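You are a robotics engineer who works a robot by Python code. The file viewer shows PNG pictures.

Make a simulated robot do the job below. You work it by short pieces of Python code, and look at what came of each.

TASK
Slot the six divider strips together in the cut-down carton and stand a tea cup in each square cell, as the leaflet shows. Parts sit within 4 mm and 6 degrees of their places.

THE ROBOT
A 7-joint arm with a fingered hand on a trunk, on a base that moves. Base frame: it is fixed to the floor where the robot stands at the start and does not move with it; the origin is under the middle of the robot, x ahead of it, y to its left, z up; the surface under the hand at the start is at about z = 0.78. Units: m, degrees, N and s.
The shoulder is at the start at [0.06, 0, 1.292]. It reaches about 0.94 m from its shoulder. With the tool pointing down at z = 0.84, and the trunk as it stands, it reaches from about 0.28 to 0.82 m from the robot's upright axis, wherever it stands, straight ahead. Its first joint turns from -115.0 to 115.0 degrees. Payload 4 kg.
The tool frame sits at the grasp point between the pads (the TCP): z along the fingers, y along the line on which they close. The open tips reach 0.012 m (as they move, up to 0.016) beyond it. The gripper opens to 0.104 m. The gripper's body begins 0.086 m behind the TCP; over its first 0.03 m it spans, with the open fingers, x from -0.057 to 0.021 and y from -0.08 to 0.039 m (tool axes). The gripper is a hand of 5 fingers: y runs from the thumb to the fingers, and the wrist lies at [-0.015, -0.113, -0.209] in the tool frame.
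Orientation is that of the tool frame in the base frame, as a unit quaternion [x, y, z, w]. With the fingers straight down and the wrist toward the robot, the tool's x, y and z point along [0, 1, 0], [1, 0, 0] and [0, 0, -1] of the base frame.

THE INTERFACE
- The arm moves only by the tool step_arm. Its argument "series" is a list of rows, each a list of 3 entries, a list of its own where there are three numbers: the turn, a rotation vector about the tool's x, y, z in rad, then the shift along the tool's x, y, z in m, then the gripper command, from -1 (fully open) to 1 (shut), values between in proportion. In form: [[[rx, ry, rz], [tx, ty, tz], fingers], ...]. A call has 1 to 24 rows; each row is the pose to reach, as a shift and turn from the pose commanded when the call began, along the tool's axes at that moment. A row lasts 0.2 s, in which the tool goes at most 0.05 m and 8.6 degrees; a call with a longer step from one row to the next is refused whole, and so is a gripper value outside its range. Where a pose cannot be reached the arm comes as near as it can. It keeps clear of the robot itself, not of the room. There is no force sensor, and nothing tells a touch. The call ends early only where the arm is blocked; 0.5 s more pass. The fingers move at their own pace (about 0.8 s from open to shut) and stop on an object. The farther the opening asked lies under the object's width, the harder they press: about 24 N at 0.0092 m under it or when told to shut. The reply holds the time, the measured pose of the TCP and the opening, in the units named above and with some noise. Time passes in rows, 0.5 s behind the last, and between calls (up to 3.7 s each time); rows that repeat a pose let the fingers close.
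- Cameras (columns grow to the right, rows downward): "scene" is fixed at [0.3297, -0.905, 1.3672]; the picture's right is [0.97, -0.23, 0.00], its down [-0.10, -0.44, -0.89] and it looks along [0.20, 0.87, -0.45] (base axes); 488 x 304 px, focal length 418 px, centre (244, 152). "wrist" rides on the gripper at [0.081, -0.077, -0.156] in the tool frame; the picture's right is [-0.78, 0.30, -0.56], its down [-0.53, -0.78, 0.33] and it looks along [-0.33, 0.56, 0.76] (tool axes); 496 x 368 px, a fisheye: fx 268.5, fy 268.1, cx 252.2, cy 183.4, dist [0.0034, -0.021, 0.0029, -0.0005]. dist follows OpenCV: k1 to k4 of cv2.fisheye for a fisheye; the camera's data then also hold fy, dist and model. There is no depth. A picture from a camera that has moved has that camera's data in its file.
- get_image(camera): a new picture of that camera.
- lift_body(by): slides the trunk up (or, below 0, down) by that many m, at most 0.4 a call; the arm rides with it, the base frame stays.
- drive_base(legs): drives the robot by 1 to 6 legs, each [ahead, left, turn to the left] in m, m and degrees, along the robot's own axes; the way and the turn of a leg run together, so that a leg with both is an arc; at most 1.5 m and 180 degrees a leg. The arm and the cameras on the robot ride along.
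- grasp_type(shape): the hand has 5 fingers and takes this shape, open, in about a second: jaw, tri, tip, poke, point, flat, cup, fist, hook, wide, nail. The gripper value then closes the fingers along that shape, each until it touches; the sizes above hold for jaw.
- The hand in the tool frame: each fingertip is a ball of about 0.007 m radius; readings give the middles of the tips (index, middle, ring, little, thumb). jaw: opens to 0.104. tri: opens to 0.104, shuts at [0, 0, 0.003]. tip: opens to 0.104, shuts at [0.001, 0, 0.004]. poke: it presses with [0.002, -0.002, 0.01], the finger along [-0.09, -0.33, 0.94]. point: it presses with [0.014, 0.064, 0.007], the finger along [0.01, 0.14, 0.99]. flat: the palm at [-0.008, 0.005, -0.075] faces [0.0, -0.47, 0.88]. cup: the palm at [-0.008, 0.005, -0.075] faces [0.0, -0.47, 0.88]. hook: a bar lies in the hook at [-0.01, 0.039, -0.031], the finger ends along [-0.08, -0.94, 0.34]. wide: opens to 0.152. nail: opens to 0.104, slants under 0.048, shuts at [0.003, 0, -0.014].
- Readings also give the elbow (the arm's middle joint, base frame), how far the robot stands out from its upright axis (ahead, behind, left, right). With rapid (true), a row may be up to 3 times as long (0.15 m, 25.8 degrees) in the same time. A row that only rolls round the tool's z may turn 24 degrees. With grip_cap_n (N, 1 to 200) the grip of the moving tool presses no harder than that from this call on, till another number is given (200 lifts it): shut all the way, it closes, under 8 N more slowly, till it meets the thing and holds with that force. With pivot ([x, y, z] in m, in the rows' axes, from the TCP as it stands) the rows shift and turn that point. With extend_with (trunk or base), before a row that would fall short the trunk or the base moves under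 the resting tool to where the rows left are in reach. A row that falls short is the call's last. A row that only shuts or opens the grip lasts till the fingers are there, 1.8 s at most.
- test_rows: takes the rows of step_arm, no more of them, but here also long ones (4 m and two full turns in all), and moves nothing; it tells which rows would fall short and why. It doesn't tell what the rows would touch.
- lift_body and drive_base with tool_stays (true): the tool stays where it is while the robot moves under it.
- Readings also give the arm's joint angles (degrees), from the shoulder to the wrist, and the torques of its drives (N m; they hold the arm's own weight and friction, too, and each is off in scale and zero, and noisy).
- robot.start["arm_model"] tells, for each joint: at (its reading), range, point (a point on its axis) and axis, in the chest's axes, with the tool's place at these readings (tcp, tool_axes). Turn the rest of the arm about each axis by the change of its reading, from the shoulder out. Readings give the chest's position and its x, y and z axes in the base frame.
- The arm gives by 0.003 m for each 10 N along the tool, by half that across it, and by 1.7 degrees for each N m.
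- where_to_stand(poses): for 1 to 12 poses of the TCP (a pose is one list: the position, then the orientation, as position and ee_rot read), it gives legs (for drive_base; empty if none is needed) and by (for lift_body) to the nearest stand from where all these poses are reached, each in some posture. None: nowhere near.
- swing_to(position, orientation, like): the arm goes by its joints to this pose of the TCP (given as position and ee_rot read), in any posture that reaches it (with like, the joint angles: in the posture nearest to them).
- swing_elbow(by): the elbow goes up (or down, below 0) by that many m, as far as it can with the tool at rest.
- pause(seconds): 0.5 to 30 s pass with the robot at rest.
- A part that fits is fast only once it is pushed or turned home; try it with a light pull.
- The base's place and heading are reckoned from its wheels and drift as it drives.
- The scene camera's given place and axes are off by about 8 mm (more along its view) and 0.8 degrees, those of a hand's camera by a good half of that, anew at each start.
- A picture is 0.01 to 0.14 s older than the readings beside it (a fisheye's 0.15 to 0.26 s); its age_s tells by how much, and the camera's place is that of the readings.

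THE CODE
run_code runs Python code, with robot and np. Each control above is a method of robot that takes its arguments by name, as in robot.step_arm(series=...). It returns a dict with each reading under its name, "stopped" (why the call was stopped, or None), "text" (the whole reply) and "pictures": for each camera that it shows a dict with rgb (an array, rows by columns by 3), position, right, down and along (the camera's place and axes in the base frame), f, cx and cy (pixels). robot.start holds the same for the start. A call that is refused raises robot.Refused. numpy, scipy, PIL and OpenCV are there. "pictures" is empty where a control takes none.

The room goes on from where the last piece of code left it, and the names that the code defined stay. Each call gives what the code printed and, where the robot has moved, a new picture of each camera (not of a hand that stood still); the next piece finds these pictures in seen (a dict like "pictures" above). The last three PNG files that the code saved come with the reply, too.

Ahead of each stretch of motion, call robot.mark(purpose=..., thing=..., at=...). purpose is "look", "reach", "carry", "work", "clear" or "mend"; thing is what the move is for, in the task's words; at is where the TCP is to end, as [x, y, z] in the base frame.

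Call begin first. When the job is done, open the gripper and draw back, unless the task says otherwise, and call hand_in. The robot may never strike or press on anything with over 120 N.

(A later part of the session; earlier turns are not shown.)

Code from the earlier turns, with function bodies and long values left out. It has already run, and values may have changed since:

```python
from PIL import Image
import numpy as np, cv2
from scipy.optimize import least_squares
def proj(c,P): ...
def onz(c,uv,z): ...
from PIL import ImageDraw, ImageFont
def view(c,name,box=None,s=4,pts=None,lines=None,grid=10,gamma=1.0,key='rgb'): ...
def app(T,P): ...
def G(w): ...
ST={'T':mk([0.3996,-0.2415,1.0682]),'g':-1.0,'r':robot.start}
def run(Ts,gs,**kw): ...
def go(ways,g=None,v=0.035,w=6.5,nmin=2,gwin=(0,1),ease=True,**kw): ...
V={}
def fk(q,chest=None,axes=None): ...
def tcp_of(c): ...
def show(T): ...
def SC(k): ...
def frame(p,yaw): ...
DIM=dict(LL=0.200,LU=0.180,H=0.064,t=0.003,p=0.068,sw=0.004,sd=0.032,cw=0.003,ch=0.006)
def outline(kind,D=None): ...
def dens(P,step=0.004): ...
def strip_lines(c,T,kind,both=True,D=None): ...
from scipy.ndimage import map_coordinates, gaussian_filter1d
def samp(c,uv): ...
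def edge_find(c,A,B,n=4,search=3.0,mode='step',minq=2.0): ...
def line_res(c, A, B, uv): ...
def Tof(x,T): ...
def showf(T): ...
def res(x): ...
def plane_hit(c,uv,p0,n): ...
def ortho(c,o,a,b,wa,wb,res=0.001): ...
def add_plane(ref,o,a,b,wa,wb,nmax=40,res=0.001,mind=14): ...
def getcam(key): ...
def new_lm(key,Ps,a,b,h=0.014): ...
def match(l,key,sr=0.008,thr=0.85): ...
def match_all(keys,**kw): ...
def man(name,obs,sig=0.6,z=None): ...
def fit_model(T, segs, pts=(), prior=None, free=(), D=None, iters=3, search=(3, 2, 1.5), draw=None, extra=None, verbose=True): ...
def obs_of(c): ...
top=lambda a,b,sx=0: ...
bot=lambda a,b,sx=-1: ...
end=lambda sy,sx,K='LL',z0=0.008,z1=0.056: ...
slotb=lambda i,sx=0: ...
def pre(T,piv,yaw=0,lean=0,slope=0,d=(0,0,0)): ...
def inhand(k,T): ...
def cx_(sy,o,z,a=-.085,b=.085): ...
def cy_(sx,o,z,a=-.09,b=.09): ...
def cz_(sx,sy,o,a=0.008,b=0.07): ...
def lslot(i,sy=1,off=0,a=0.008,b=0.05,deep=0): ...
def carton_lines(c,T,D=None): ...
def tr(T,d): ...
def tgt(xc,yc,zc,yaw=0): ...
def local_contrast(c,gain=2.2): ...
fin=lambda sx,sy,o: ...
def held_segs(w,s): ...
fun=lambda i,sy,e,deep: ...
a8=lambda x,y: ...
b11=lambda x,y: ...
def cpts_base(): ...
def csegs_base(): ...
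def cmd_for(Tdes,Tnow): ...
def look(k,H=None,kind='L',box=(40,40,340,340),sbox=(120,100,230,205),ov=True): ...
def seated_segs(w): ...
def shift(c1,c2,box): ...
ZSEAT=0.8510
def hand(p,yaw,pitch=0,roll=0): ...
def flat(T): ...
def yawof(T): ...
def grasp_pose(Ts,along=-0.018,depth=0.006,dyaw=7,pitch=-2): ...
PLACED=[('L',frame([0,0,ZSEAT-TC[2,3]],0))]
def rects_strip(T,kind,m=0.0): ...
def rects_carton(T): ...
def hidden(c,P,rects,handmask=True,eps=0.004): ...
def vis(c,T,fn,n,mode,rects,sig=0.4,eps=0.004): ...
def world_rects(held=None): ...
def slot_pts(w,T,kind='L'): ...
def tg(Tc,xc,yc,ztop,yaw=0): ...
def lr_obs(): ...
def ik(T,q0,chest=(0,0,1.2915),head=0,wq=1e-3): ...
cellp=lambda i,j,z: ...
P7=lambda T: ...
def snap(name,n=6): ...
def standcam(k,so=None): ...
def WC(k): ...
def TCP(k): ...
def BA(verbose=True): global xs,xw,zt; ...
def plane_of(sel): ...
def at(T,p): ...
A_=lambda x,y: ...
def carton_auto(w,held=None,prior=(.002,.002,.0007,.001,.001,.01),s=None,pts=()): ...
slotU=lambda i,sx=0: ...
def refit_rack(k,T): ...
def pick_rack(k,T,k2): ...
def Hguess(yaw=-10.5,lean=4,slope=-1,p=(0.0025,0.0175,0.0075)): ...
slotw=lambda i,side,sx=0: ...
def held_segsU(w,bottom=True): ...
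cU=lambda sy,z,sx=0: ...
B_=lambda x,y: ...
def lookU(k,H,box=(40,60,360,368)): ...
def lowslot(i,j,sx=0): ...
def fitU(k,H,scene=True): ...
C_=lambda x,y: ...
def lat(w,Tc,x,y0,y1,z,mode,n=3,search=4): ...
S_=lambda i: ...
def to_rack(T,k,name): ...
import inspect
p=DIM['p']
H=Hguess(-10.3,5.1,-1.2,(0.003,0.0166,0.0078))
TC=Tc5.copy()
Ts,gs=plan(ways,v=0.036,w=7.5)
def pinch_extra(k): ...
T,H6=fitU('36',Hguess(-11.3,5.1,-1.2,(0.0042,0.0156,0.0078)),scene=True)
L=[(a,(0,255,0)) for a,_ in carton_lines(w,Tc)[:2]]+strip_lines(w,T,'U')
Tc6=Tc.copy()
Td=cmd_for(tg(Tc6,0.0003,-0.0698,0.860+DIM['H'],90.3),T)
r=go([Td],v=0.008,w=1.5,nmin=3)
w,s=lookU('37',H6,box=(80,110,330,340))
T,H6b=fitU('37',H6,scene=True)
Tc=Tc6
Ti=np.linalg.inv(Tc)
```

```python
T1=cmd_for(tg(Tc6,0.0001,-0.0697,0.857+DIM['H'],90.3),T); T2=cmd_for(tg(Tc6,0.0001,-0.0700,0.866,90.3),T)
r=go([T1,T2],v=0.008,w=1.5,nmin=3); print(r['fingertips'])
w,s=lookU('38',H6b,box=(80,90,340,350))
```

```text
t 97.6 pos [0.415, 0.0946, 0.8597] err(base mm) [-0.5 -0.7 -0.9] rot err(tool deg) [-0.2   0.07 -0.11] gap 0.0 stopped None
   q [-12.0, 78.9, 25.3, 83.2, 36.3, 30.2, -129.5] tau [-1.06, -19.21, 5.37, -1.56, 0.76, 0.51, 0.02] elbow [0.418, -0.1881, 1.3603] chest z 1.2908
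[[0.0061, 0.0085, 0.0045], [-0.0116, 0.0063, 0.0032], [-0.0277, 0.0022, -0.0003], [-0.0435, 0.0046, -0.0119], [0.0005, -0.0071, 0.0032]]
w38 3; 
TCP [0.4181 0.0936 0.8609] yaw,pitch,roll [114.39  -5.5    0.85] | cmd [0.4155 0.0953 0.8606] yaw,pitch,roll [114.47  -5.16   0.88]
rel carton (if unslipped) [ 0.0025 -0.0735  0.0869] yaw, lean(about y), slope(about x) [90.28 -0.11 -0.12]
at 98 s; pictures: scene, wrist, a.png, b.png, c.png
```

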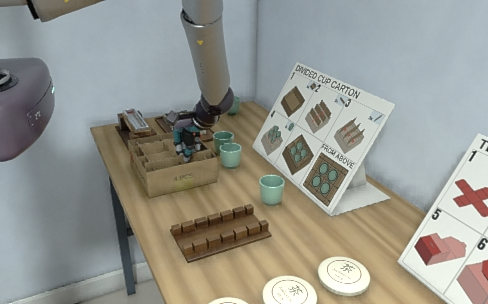

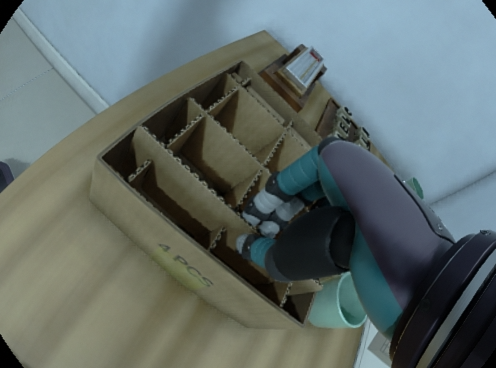

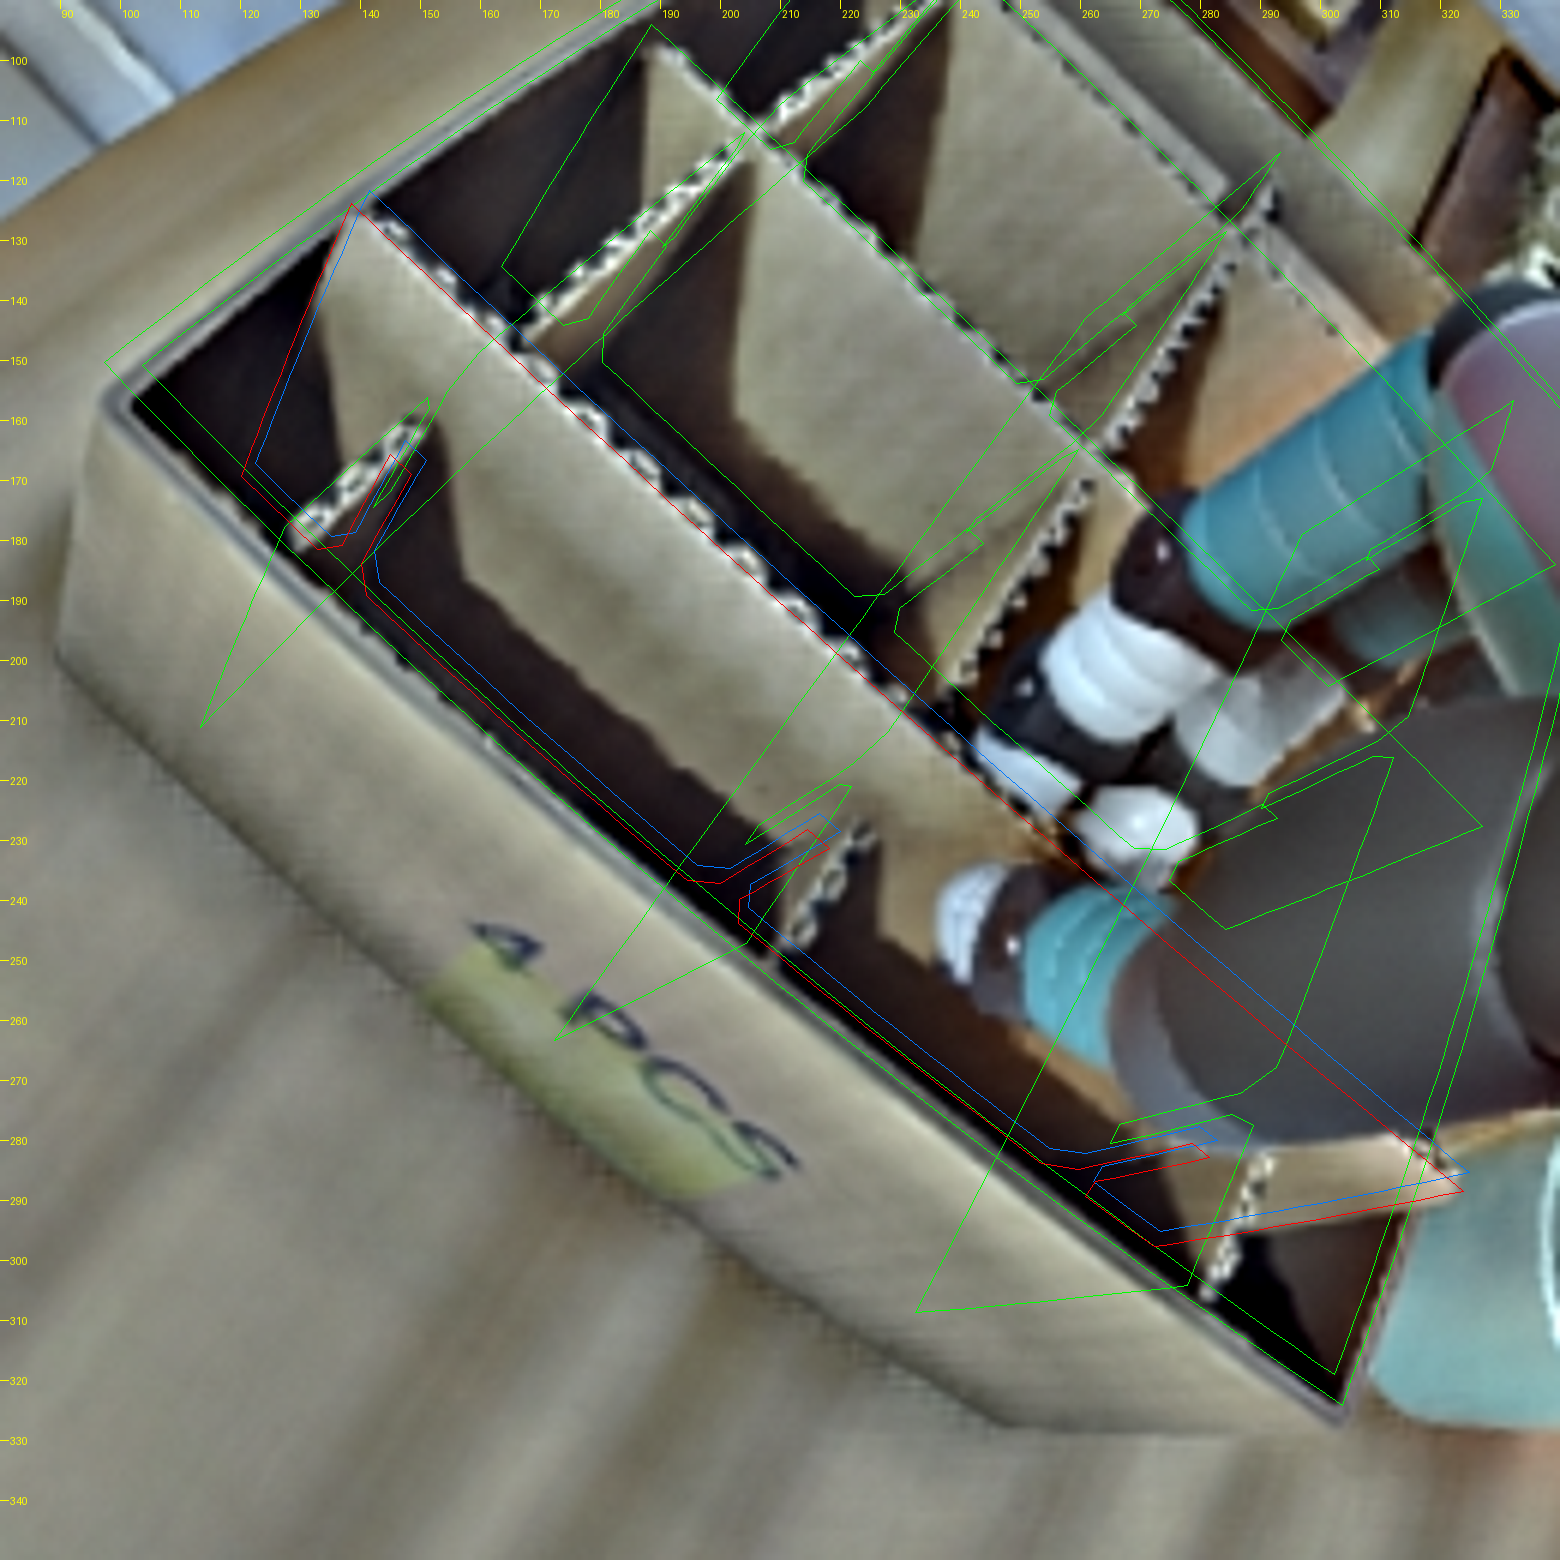

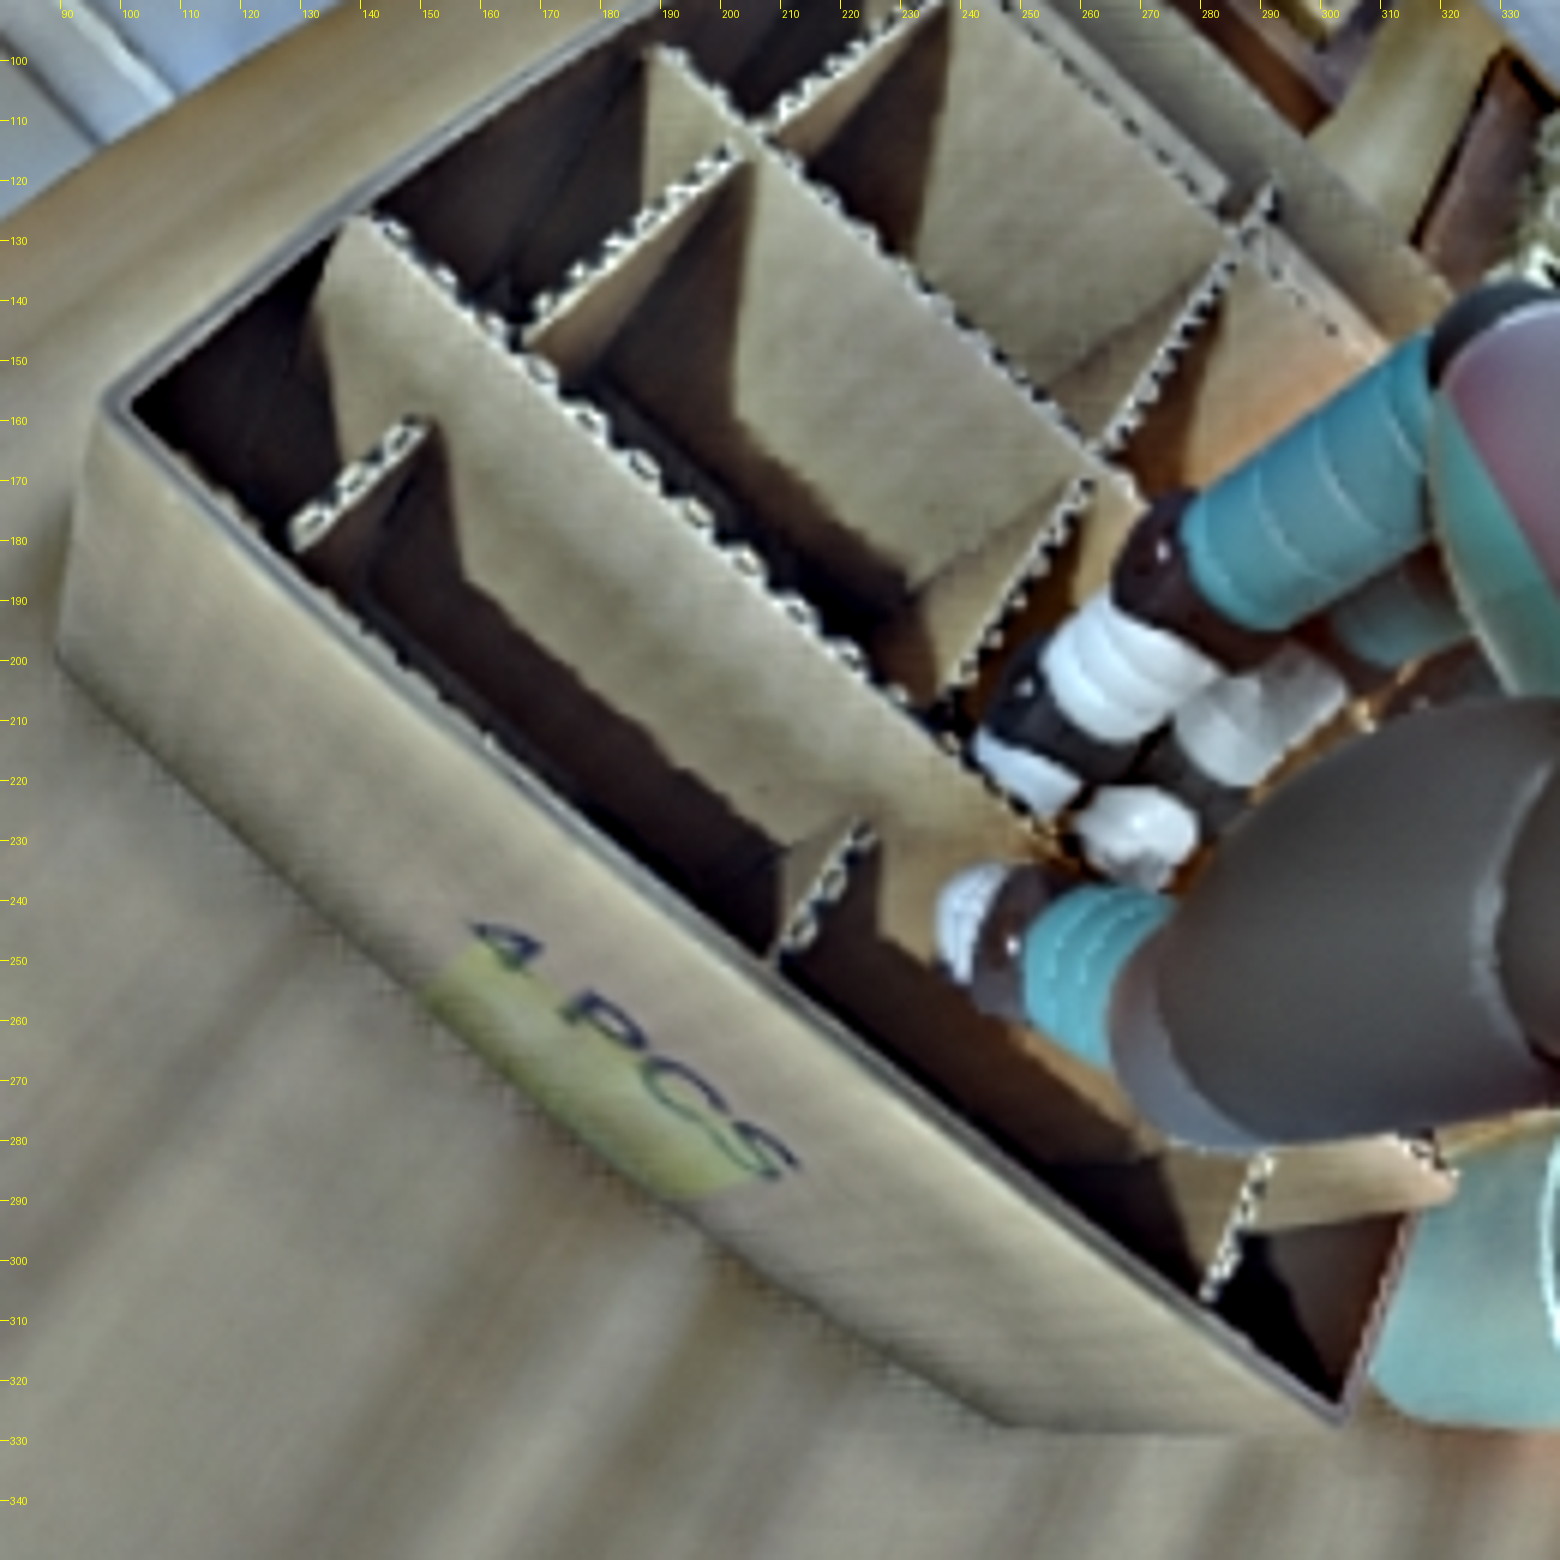

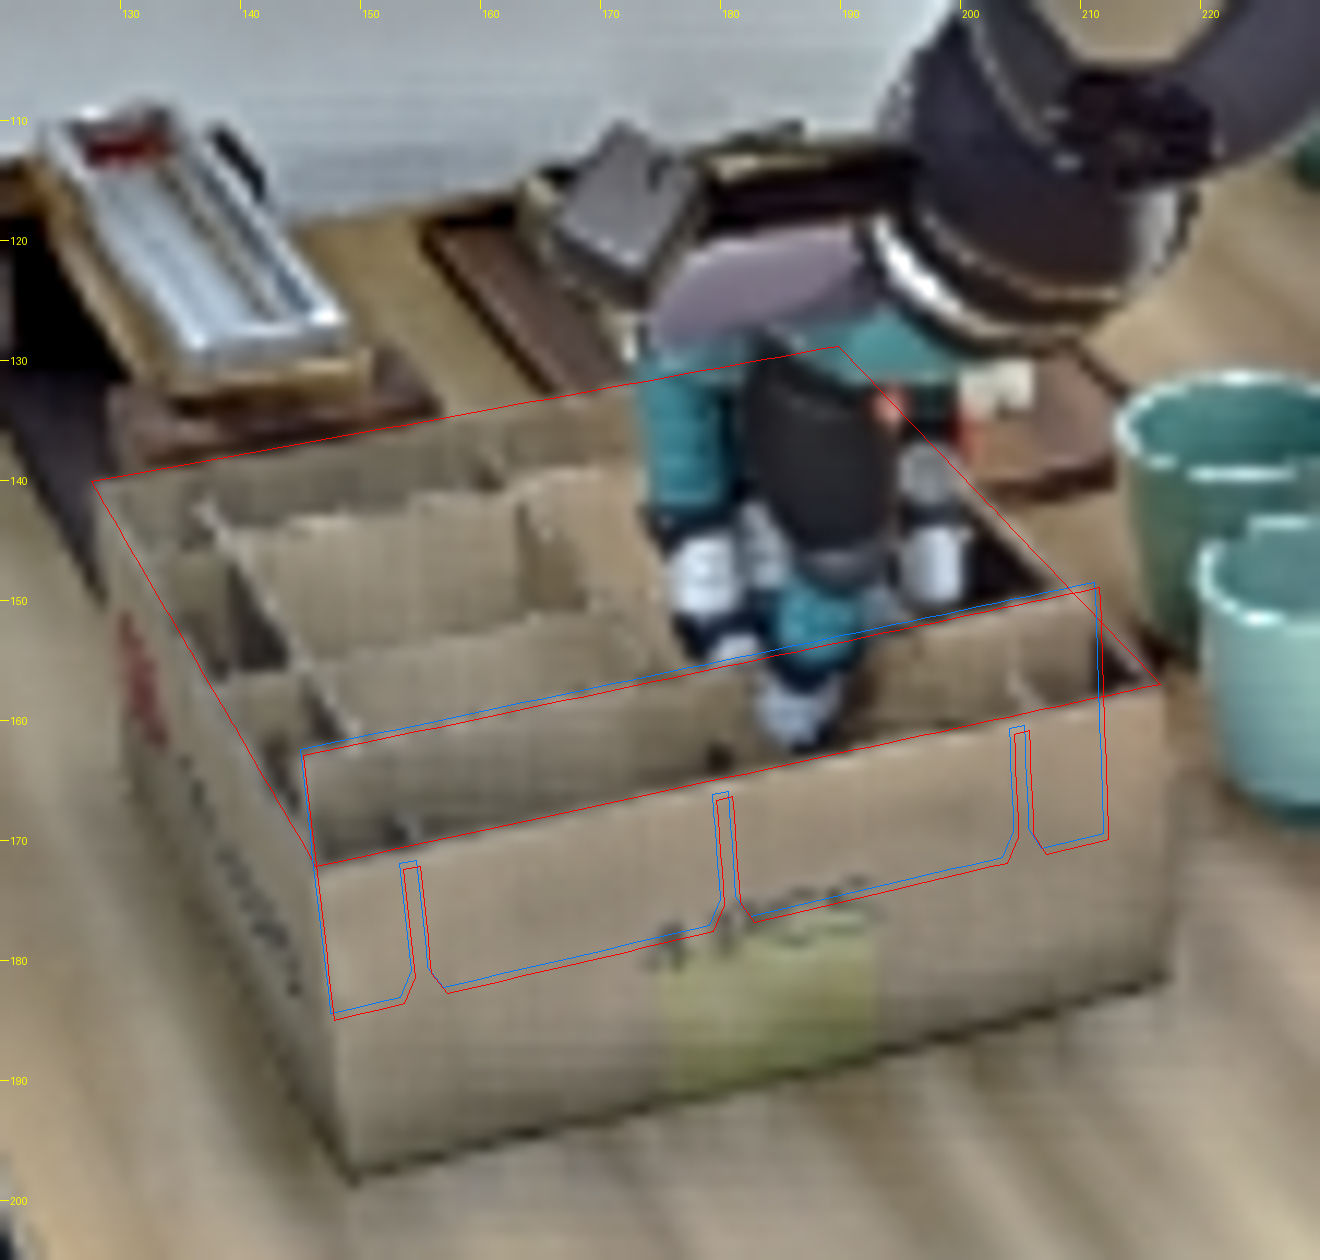

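```python
robot.mark(purpose='clear',thing='third crossing divider strip',at=[float(a) for a in ST['T'][:3,3]])
r=run([ST['T'].copy()],[G(0.0124)]); print(r['fingertips'])
PLACED.append(('U',frame([0,-DIM['p'],ZSEAT-TC[2,3]],90)))
w,s=lookU('39',None,box=(80,50,360,340))
```

```text
t 98.5 pos [0.4148, 0.0947, 0.8599] err(base mm) [-0.7 -0.6 -0.7] rot err(tool deg) [-0.2   0.07 -0.11] gap 0.012 stopped None
   q [-12.0, 78.9, 25.3, 83.2, 36.3, 30.2, -129.5] tau [-0.96, -19.5, 4.84, -1.58, 0.76, 0.58, 0.06] elbow [0.418, -0.1881, 1.3603] chest z 1.2909
[[0.0066, 0.0134, 0.0044], [-0.0107, 0.0133, 0.0031], [-0.0282, 0.0127, -0.0005], [-0.0426, 0.0148, -0.0116], [0.0002, -0.0143, 0.003]]
w39 3; 
TCP [0.4171 0.0935 0.8608] yaw,pitch,roll [114.4   -5.5    0.89] | cmd [0.4155 0.0953 0.8606] yaw,pitch,roll [114.47  -5.16   0.88]
at 99 s; pictures: scene, wrist, a.png, b.png, c.png
```

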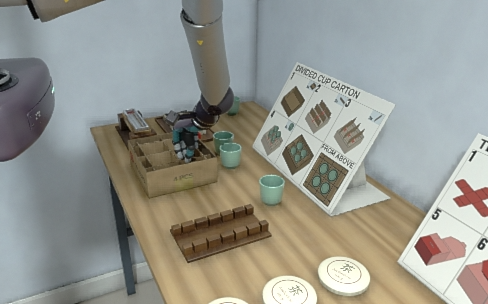

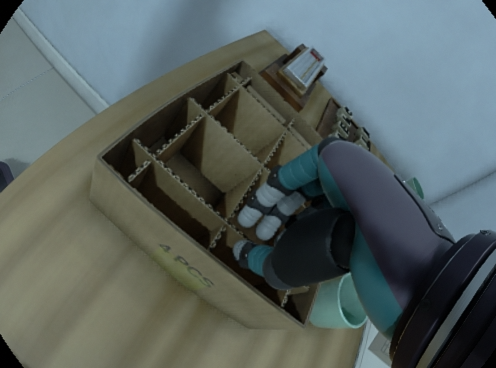

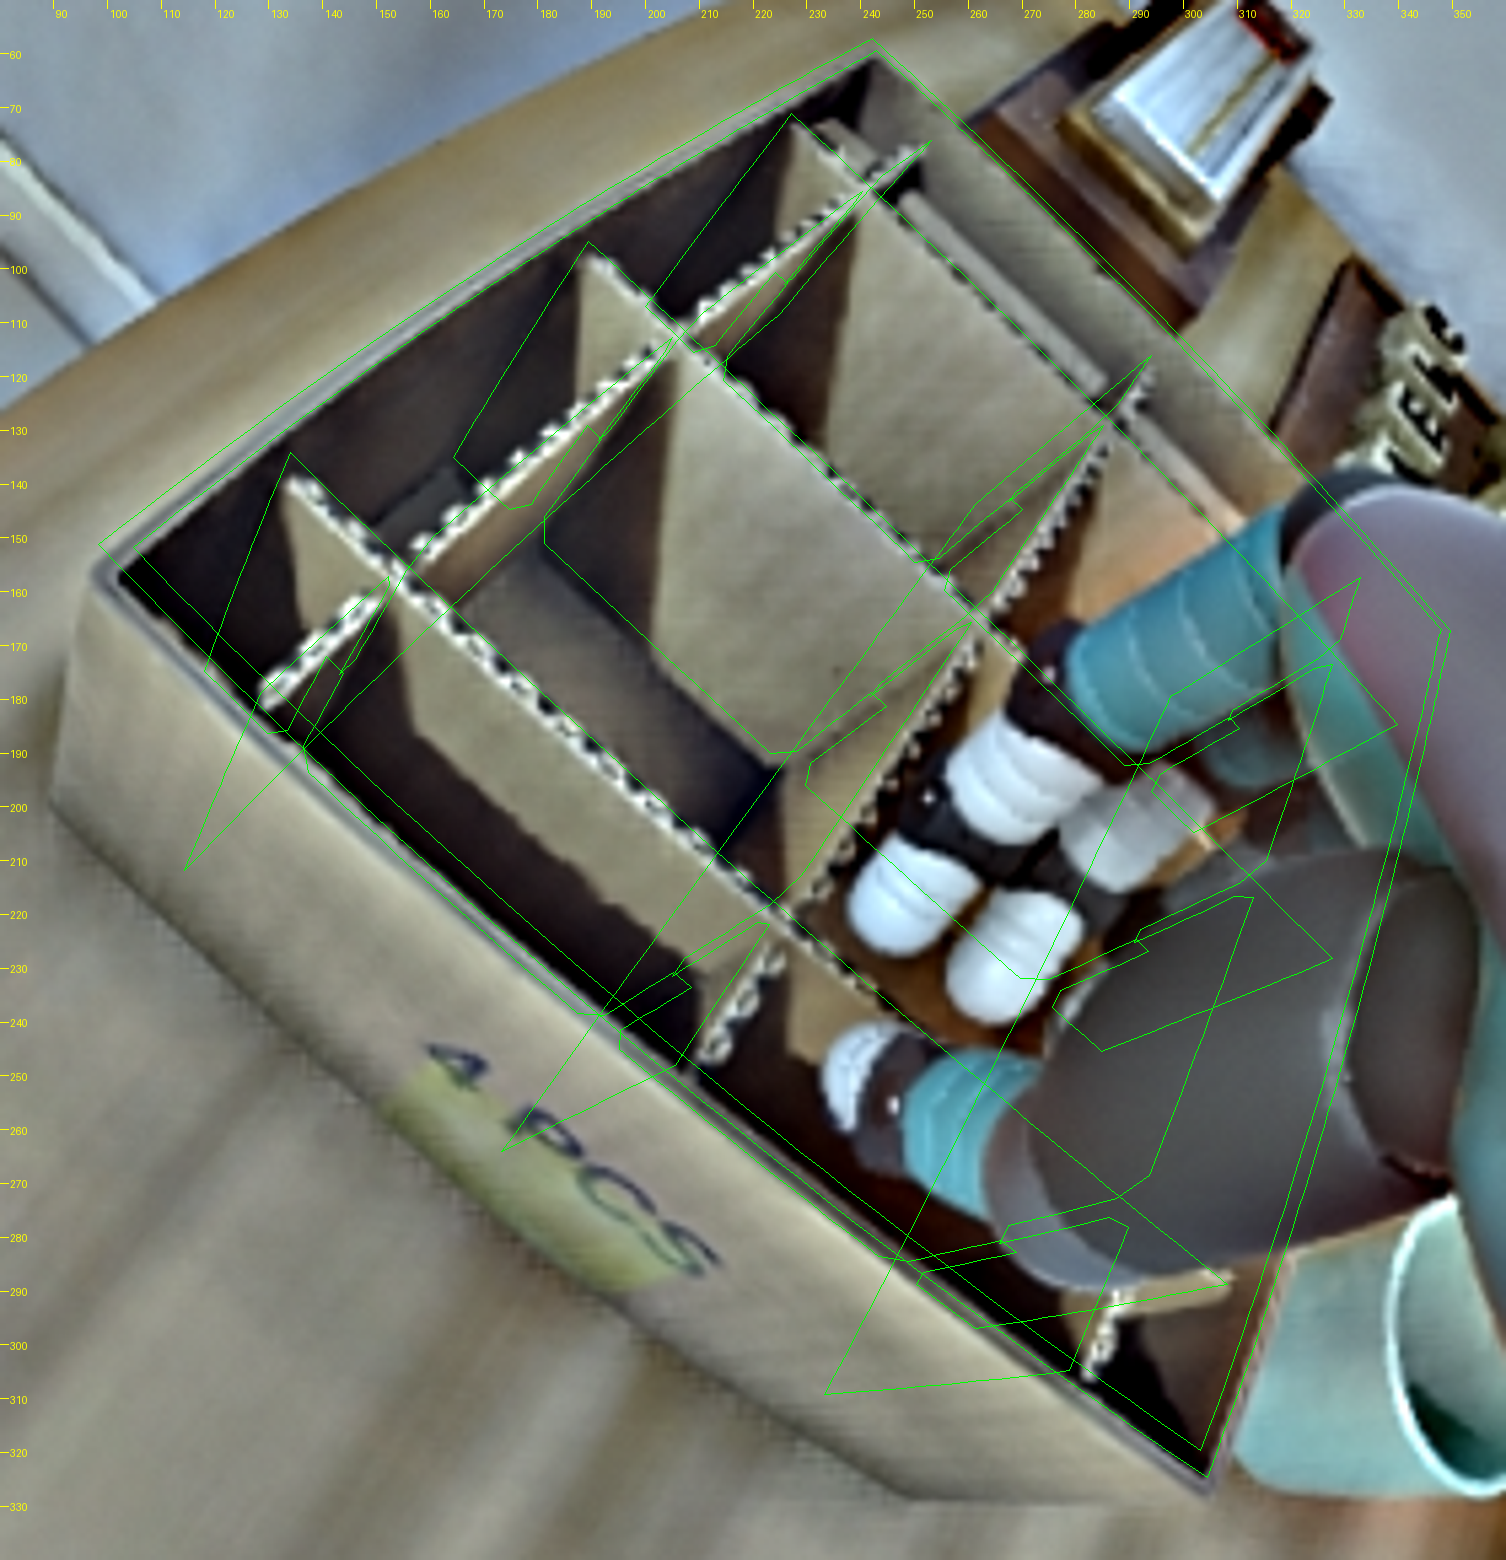

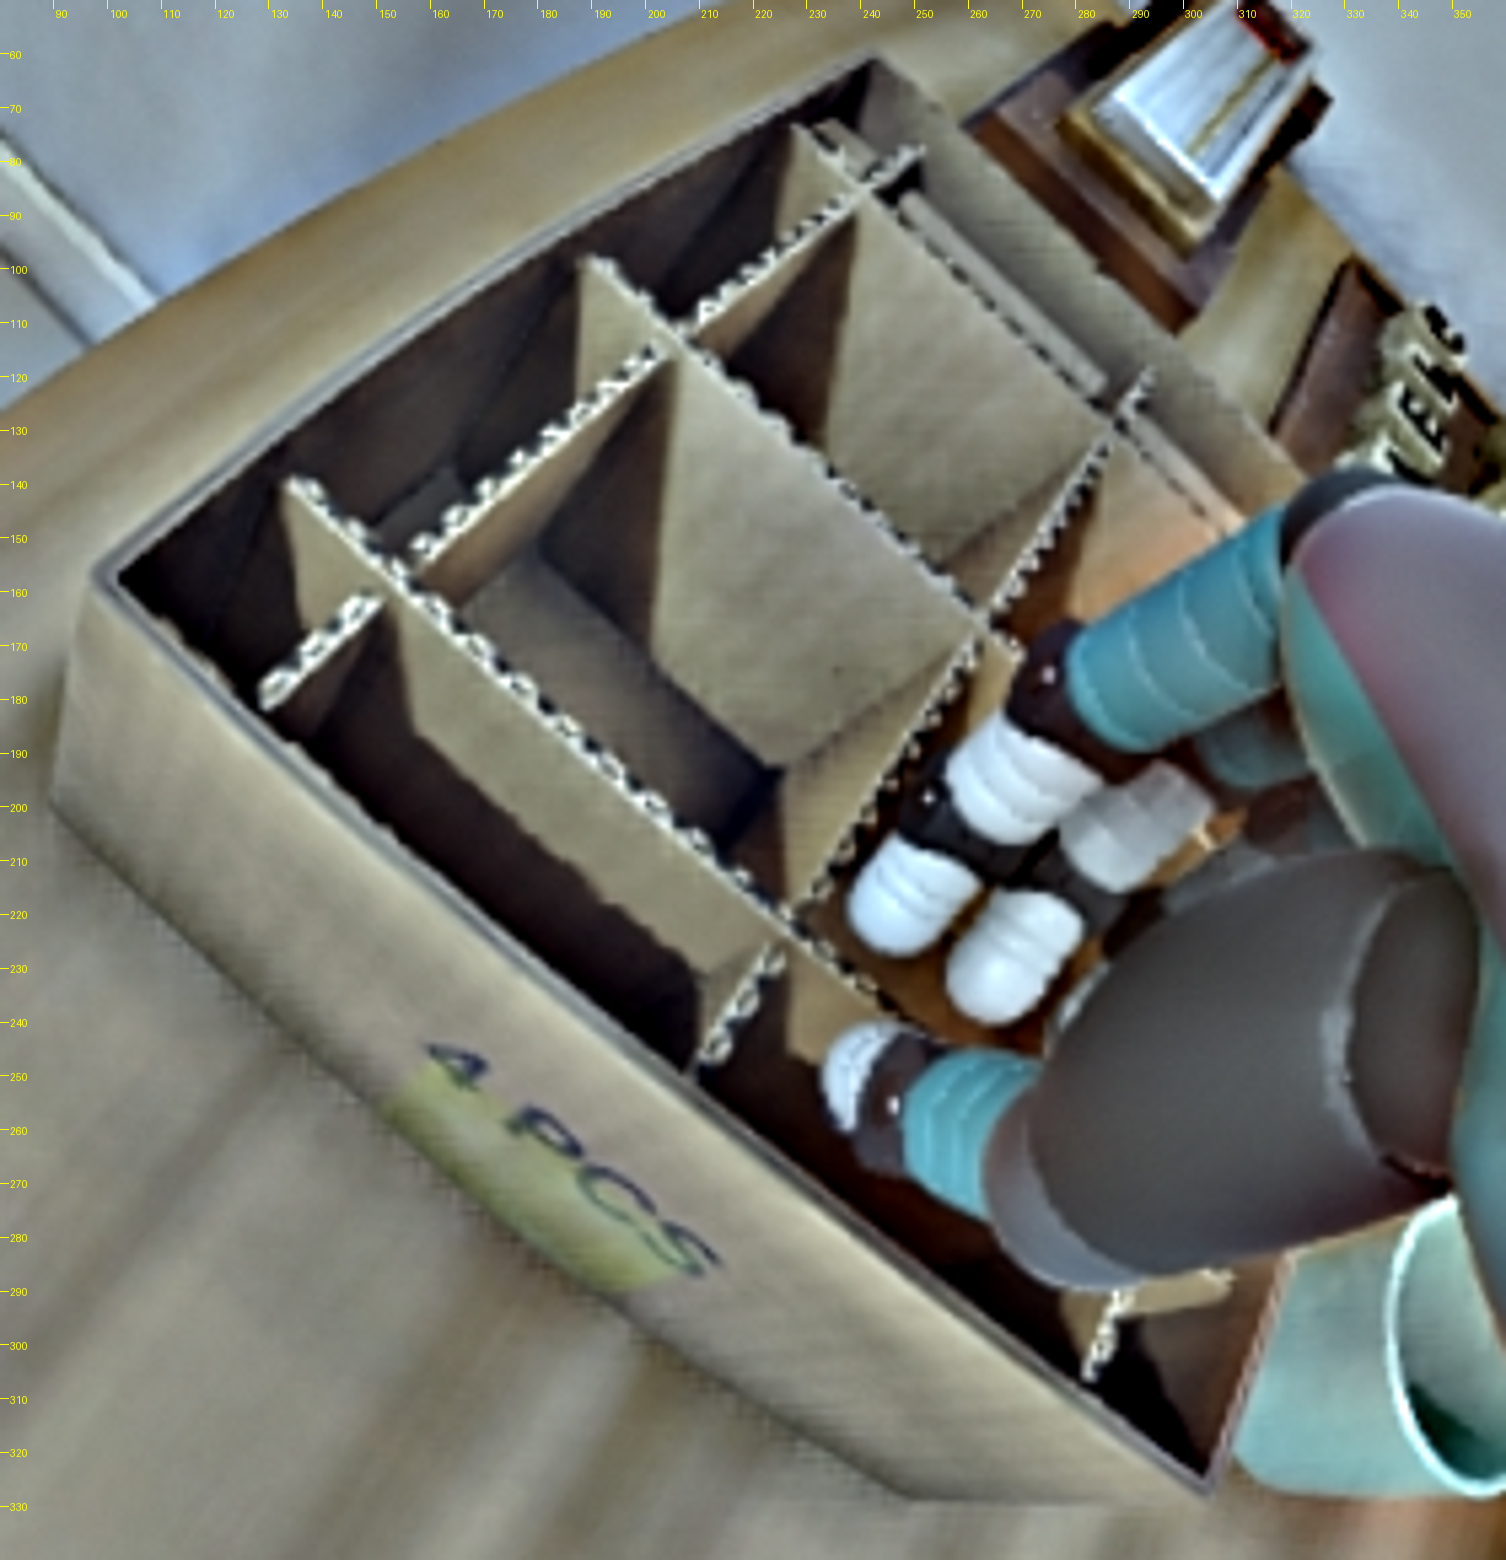

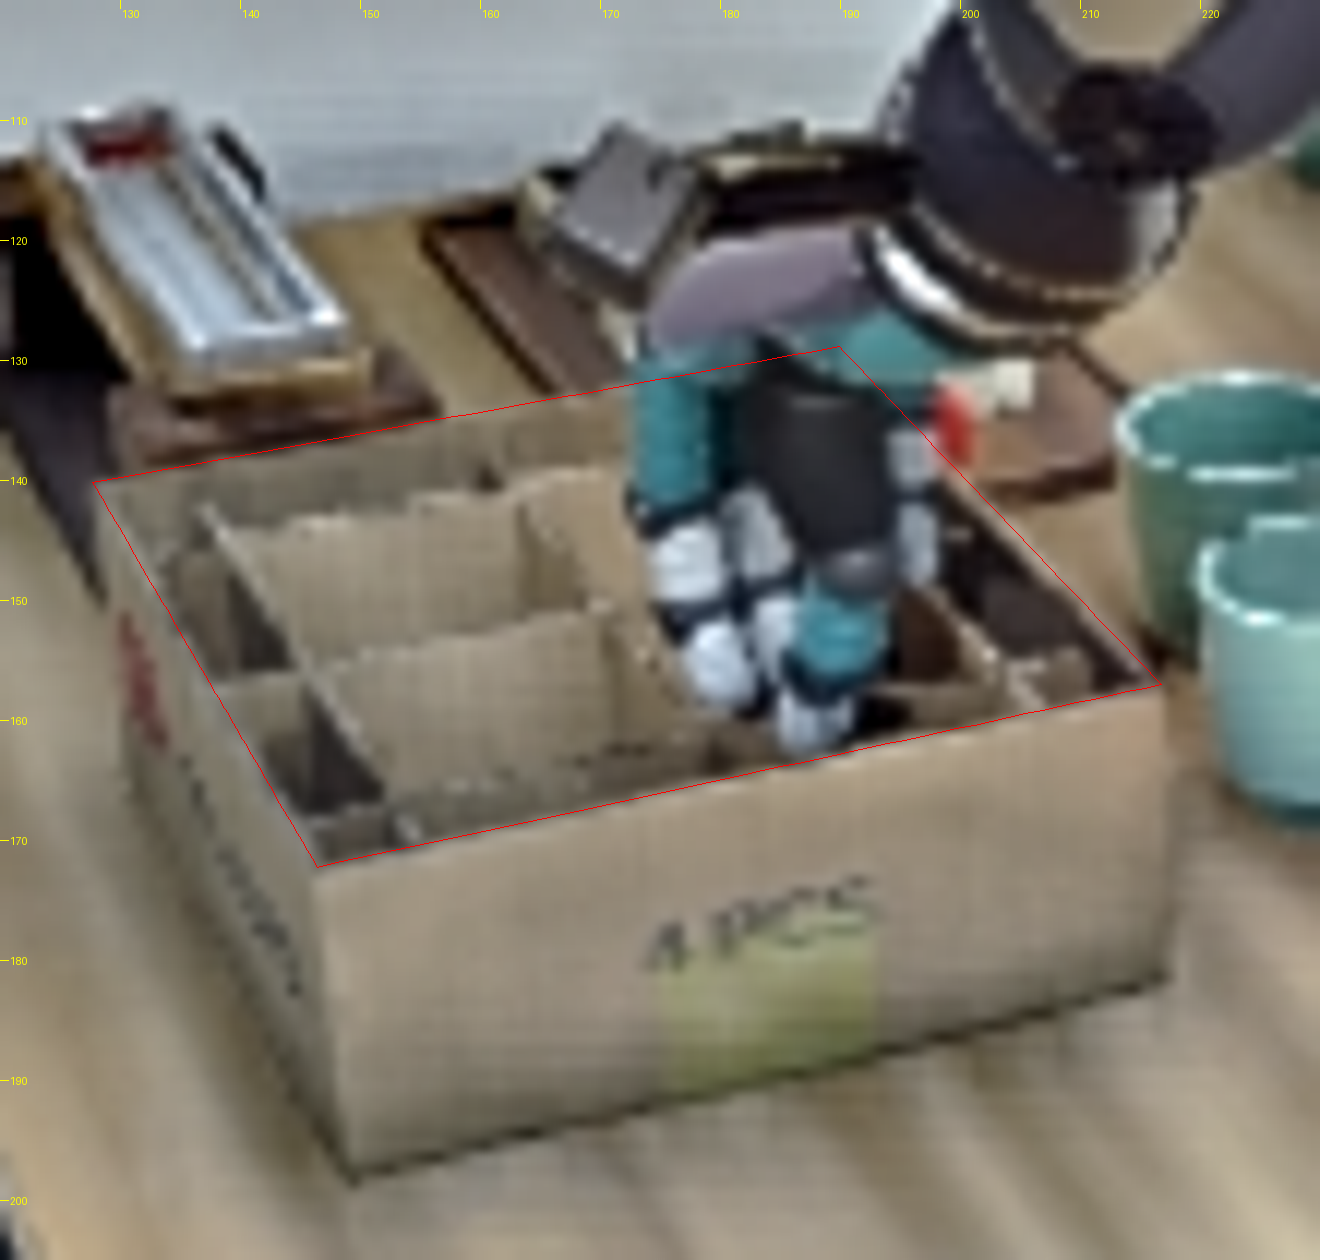

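```python
print(list(V.keys()))
def circ(c,r,a,n=np.array([0,0,1.])):
    n=n/np.linalg.norm(n); e1=np.cross([0,1,0],n); e1/=np.linalg.norm(e1); e2=np.cross(n,e1)
    a=np.atleast_1d(a); return np.array(c)+r*(np.cos(a)[:,None]*e1+np.sin(a)[:,None]*e2)
CUP=[np.array(v) for v in[(0.612,-0.050,0.843),(0.553,0.158,0.843),(0.549,0.249,0.843),(0.648,0.58,0.843)]]
aa=np.linspace(0,2*np.pi,49)
def crops(ci,keys,name,half=0.075,cams='w',R=0.0278):
    ims=[]
    for k in keys:
        c=WC(k) if cams=='w' else SC(k)
        uv=proj(c,np.r_[circ(CUP[ci],R,aa),circ(CUP[ci]-[0,0,.06],R,aa)]); m=uv.mean(0); h=max(np.ptp(uv[:,0]),np.ptp(uv[:,1]))*0.65
        if not(15<m[0]<480 and 15<m[1]<353): continue
        box=tuple(int(v) for v in(m[0]-h,m[1]-h,m[0]-h+2*int(h),m[1]-h+2*int(h)))
        view(c,'/tmp/t.png',box,380/(box[2]-box[0]),lines=[uv[:49]],grid=0); im=Image.open('/tmp/t.png').copy(); ImageDraw.Draw(im).text((3,3),k,fill=(255,255,0)); ims.append(im)
    n=len(ims); W=Image.new('RGB',(380*5,380*((n+4)//5)))
    for i,im in enumerate(ims): W.paste(im,(380*(i%5),380*(i//5)))
    W.save(name)
ks=list(V.keys())
crops(0,ks,'a.png'); crops(1,ks,'b.png'); crops(2,ks,'c.png')
```

```text
['0', '1', '2', '3', '4', '5', '6', '7', '8', '9', '10', '11', '12', '13', '14', '15', '16', '17', '18', '19', '20', '21', '22', '23', '24', '25', '26', '27', '28', '29', '30', '31', '32', '33', '34', '35', '36', '37', '38', '39']
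at 99 s; pictures: a.png, t.png
```

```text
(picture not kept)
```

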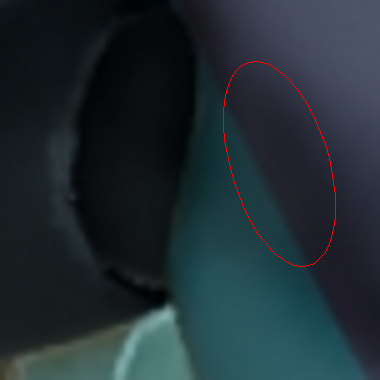

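```python
def ring_find(c,C,R,angs,search=3.0,mode='bright',n=np.array([0,0,1.]),da=0.1,minq=1.5):
    out=[]; o=np.arange(-search-1.5,search+1.51,0.125)
    for a in angs:
        uv=proj(c,circ(C,R,np.linspace(a-da,a+da,9),n))
        if uv.min()<4 or uv[:,0].max()>c['f32'].shape[1]-4 or uv[:,1].max()>c['f32'].shape[0]-4: continue
        d=np.gradient(uv,axis=0); d/=np.linalg.norm(d,axis=1)[:,None]; nn=np.c_[-d[:,1],d[:,0]]
        if nn[4]@(uv[4]-proj(c,C)[0])<0: nn=-nn
        m=samp(c,uv[:,None,:]+o[None,:,None]*nn[:,None,:]).mean(0)
        if mode=='bright': sc=-gaussian_filter1d(m[:,1:].mean(1),7,order=2)*64
        elif mode=='out': sc=-gaussian_filter1d(m[:,1:].mean(1)-m[:,0],5,order=1)*8
        elif mode=='outl': sc=-gaussian_filter1d(m[:,1:].mean(1),4,order=1)*8
        elif mode=='in': sc=gaussian_filter1d(m[:,1:].mean(1),4,order=1)*8
        j=np.argmax(np.where(np.abs(o)<=search,sc,-1e9))
        if sc[j]<minq or abs(o[j])>search-0.1: continue
        out.append((uv[4]+o[j]*nn[4],a,sc[j]))
    return out
def ring_res(c,C,R,uv,a,n=np.array([0,0,1.])):
    P=proj(c,circ(C,R,np.linspace(a-0.5,a+0.5,21),n)); d=np.linalg.norm(P-uv,axis=1); j=int(np.clip(np.argmin(d),1,19))
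    t=P[j+1]-P[j-1]; t/=np.linalg.norm(t); nn=np.array([-t[1],t[0]])
    if nn@(P[j]-proj(c,C)[0])<0: nn=-nn
    return nn@(uv-P[j])
def fit_ring(cams,C,R,freeR=True,zs=0.01,search=(4,2.5,2),mode='bright',verbose=True):
    x=np.r_[C,R]; x0=x.copy()
    for sr in search:
        ob=[]
        for ci,cc in enumerate(cams):
            c,angs=cc if isinstance(cc,tuple) else (cc,np.arange(24)*np.pi/12)
            ob+=[(c,uv,a,ci) for uv,a,q in ring_find(c,x[:3],x[3],angs,search=sr,mode=mode)]
        f=lambda x:np.r_[[ring_res(c,x[:3],x[3],uv,a)/0.3 for c,uv,a,ci in ob],(x[3]-x0[3])/(0.005 if freeR else 0.00005),(x[2]-x0[2])/zs]
        sol=least_squares(f,x,loss='soft_l1',x_scale=1e-3); x=sol.x
    sd=np.sqrt(np.diag(np.linalg.inv(sol.jac.T@sol.jac)))
    if verbose: print(np.round(x,4),'sd',np.round(sd*1000,2),'n',len(ob),'rms px',[round(float(np.sqrt(np.mean([(sol.fun[i]*.3)**2 for i,o in enumerate(ob) if o[3]==ci] or [0]))),2) for ci in range(len(cams))])
    return x[:3],x[3]
ks1=['0','1','3','21','23','28','29','34','35']
C,R=fit_ring([WC(k) for k in ks1],CUP[0],0.0295)
for k in ks1: fit_ring([WC(k)],C,R,freeR=False)
for k in ['34','35','28']:
    c=WC(k)
    for mode in('in','outl'):
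        print(k,mode,[round(float(np.linalg.norm(onz(c,uv,C[2]).ravel()[:2]-C[:2]))*1000,1) for uv,a,q in ring_find(c,C,R+(0.0015 if mode=='outl' else -0.0015),np.arange(12)*np.pi/6,search=1.5,mode=mode)])
```

```text
[ 0.6143 -0.0498  0.8409  0.0299] sd [0.36 0.1  0.33 0.06] n 216 rms px [0.19, 0.58, 0.23, 0.55, 0.39, 0.33, 0.37, 0.3, 0.31]
[ 0.6138 -0.0501  0.841   0.0299] sd [1.39 0.54 1.81 0.05] n 24 rms px [0.1]
[ 0.6115 -0.0504  0.8432  0.0299] sd [1.59 0.39 1.39 0.05] n 24 rms px [0.62]
[ 0.6131 -0.0501  0.842   0.0299] sd [1.34 0.28 1.23 0.05] n 24 rms px [0.21]
[ 0.6125 -0.0502  0.8427  0.0299] sd [1.1  0.35 0.96 0.05] n 24 rms px [0.47]
[ 0.6145 -0.0497  0.8407  0.0299] sd [0.99 0.24 1.   0.05] n 24 rms px [0.39]
[ 0.6146 -0.0498  0.8408  0.0299] sd [0.75 0.24 0.72 0.05] n 24 rms px [0.3]
[ 0.6142 -0.0499  0.8407  0.0299] sd [0.76 0.23 0.57 0.05] n 24 rms px [0.36]
[ 0.6153 -0.0493  0.8398  0.0299] sd [0.58 0.19 0.63 0.05] n 24 rms px [0.18]
[ 0.6149 -0.0495  0.8405  0.0299] sd [0.57 0.2  0.52 0.05] n 24 rms px [0.23]
34 in [28.0, 28.0, 28.4, 28.5, 28.5, 28.6, 28.5, 27.9, 28.2, 27.8, 27.8, 28.0]
34 outl [31.4, 31.7, 31.4, 31.4, 31.5, 31.4, 31.4, 31.2, 32.4, 31.1, 31.2]
35 in [28.4, 28.4, 28.5, 28.5, 28.4, 28.3, 28.2, 28.1, 28.0, 28.2, 28.0, 28.0]
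35 outl [31.6, 31.6, 31.0, 31.5, 31.5, 31.5, 31.2, 30.8, 31.5, 31.5]
28 in [28.4, 28.2, 28.2, 28.2, 28.1, 28.4, 28.2, 28.2, 28.1, 28.2, 28.2, 27.8]
28 outl [32.8, 32.8, 31.2, 31.1, 31.2, 31.7, 31.9, 31.7, 31.7, 31.6, 31.4]
at 99 s; pictures: none, as the robot has not moved
```

```python
CUP[0]=C.copy(); RM=0.0299; ZR=0.8407
for i in(1,2,3): CUP[i][2]=ZR
src=inspect.getsource(crops).replace('/tmp/t.png','/tmp/t.bmp').replace('R=0.0278','R=0.0299'); exec(src)
crops(1,[k for k in ks if k not in('7','8','12','13','19','20','26','32','38')],'a.png'); crops(2,[k for k in ks if k not in('7','8','12','13','19','20','26','32','38')],'b.png'); crops(3,[k for k in ks if k not in('7','8','12','13','19','20','26','32','38')],'c.png')
```

```text
at 99 s; pictures: a.png, b.png, c.png
```

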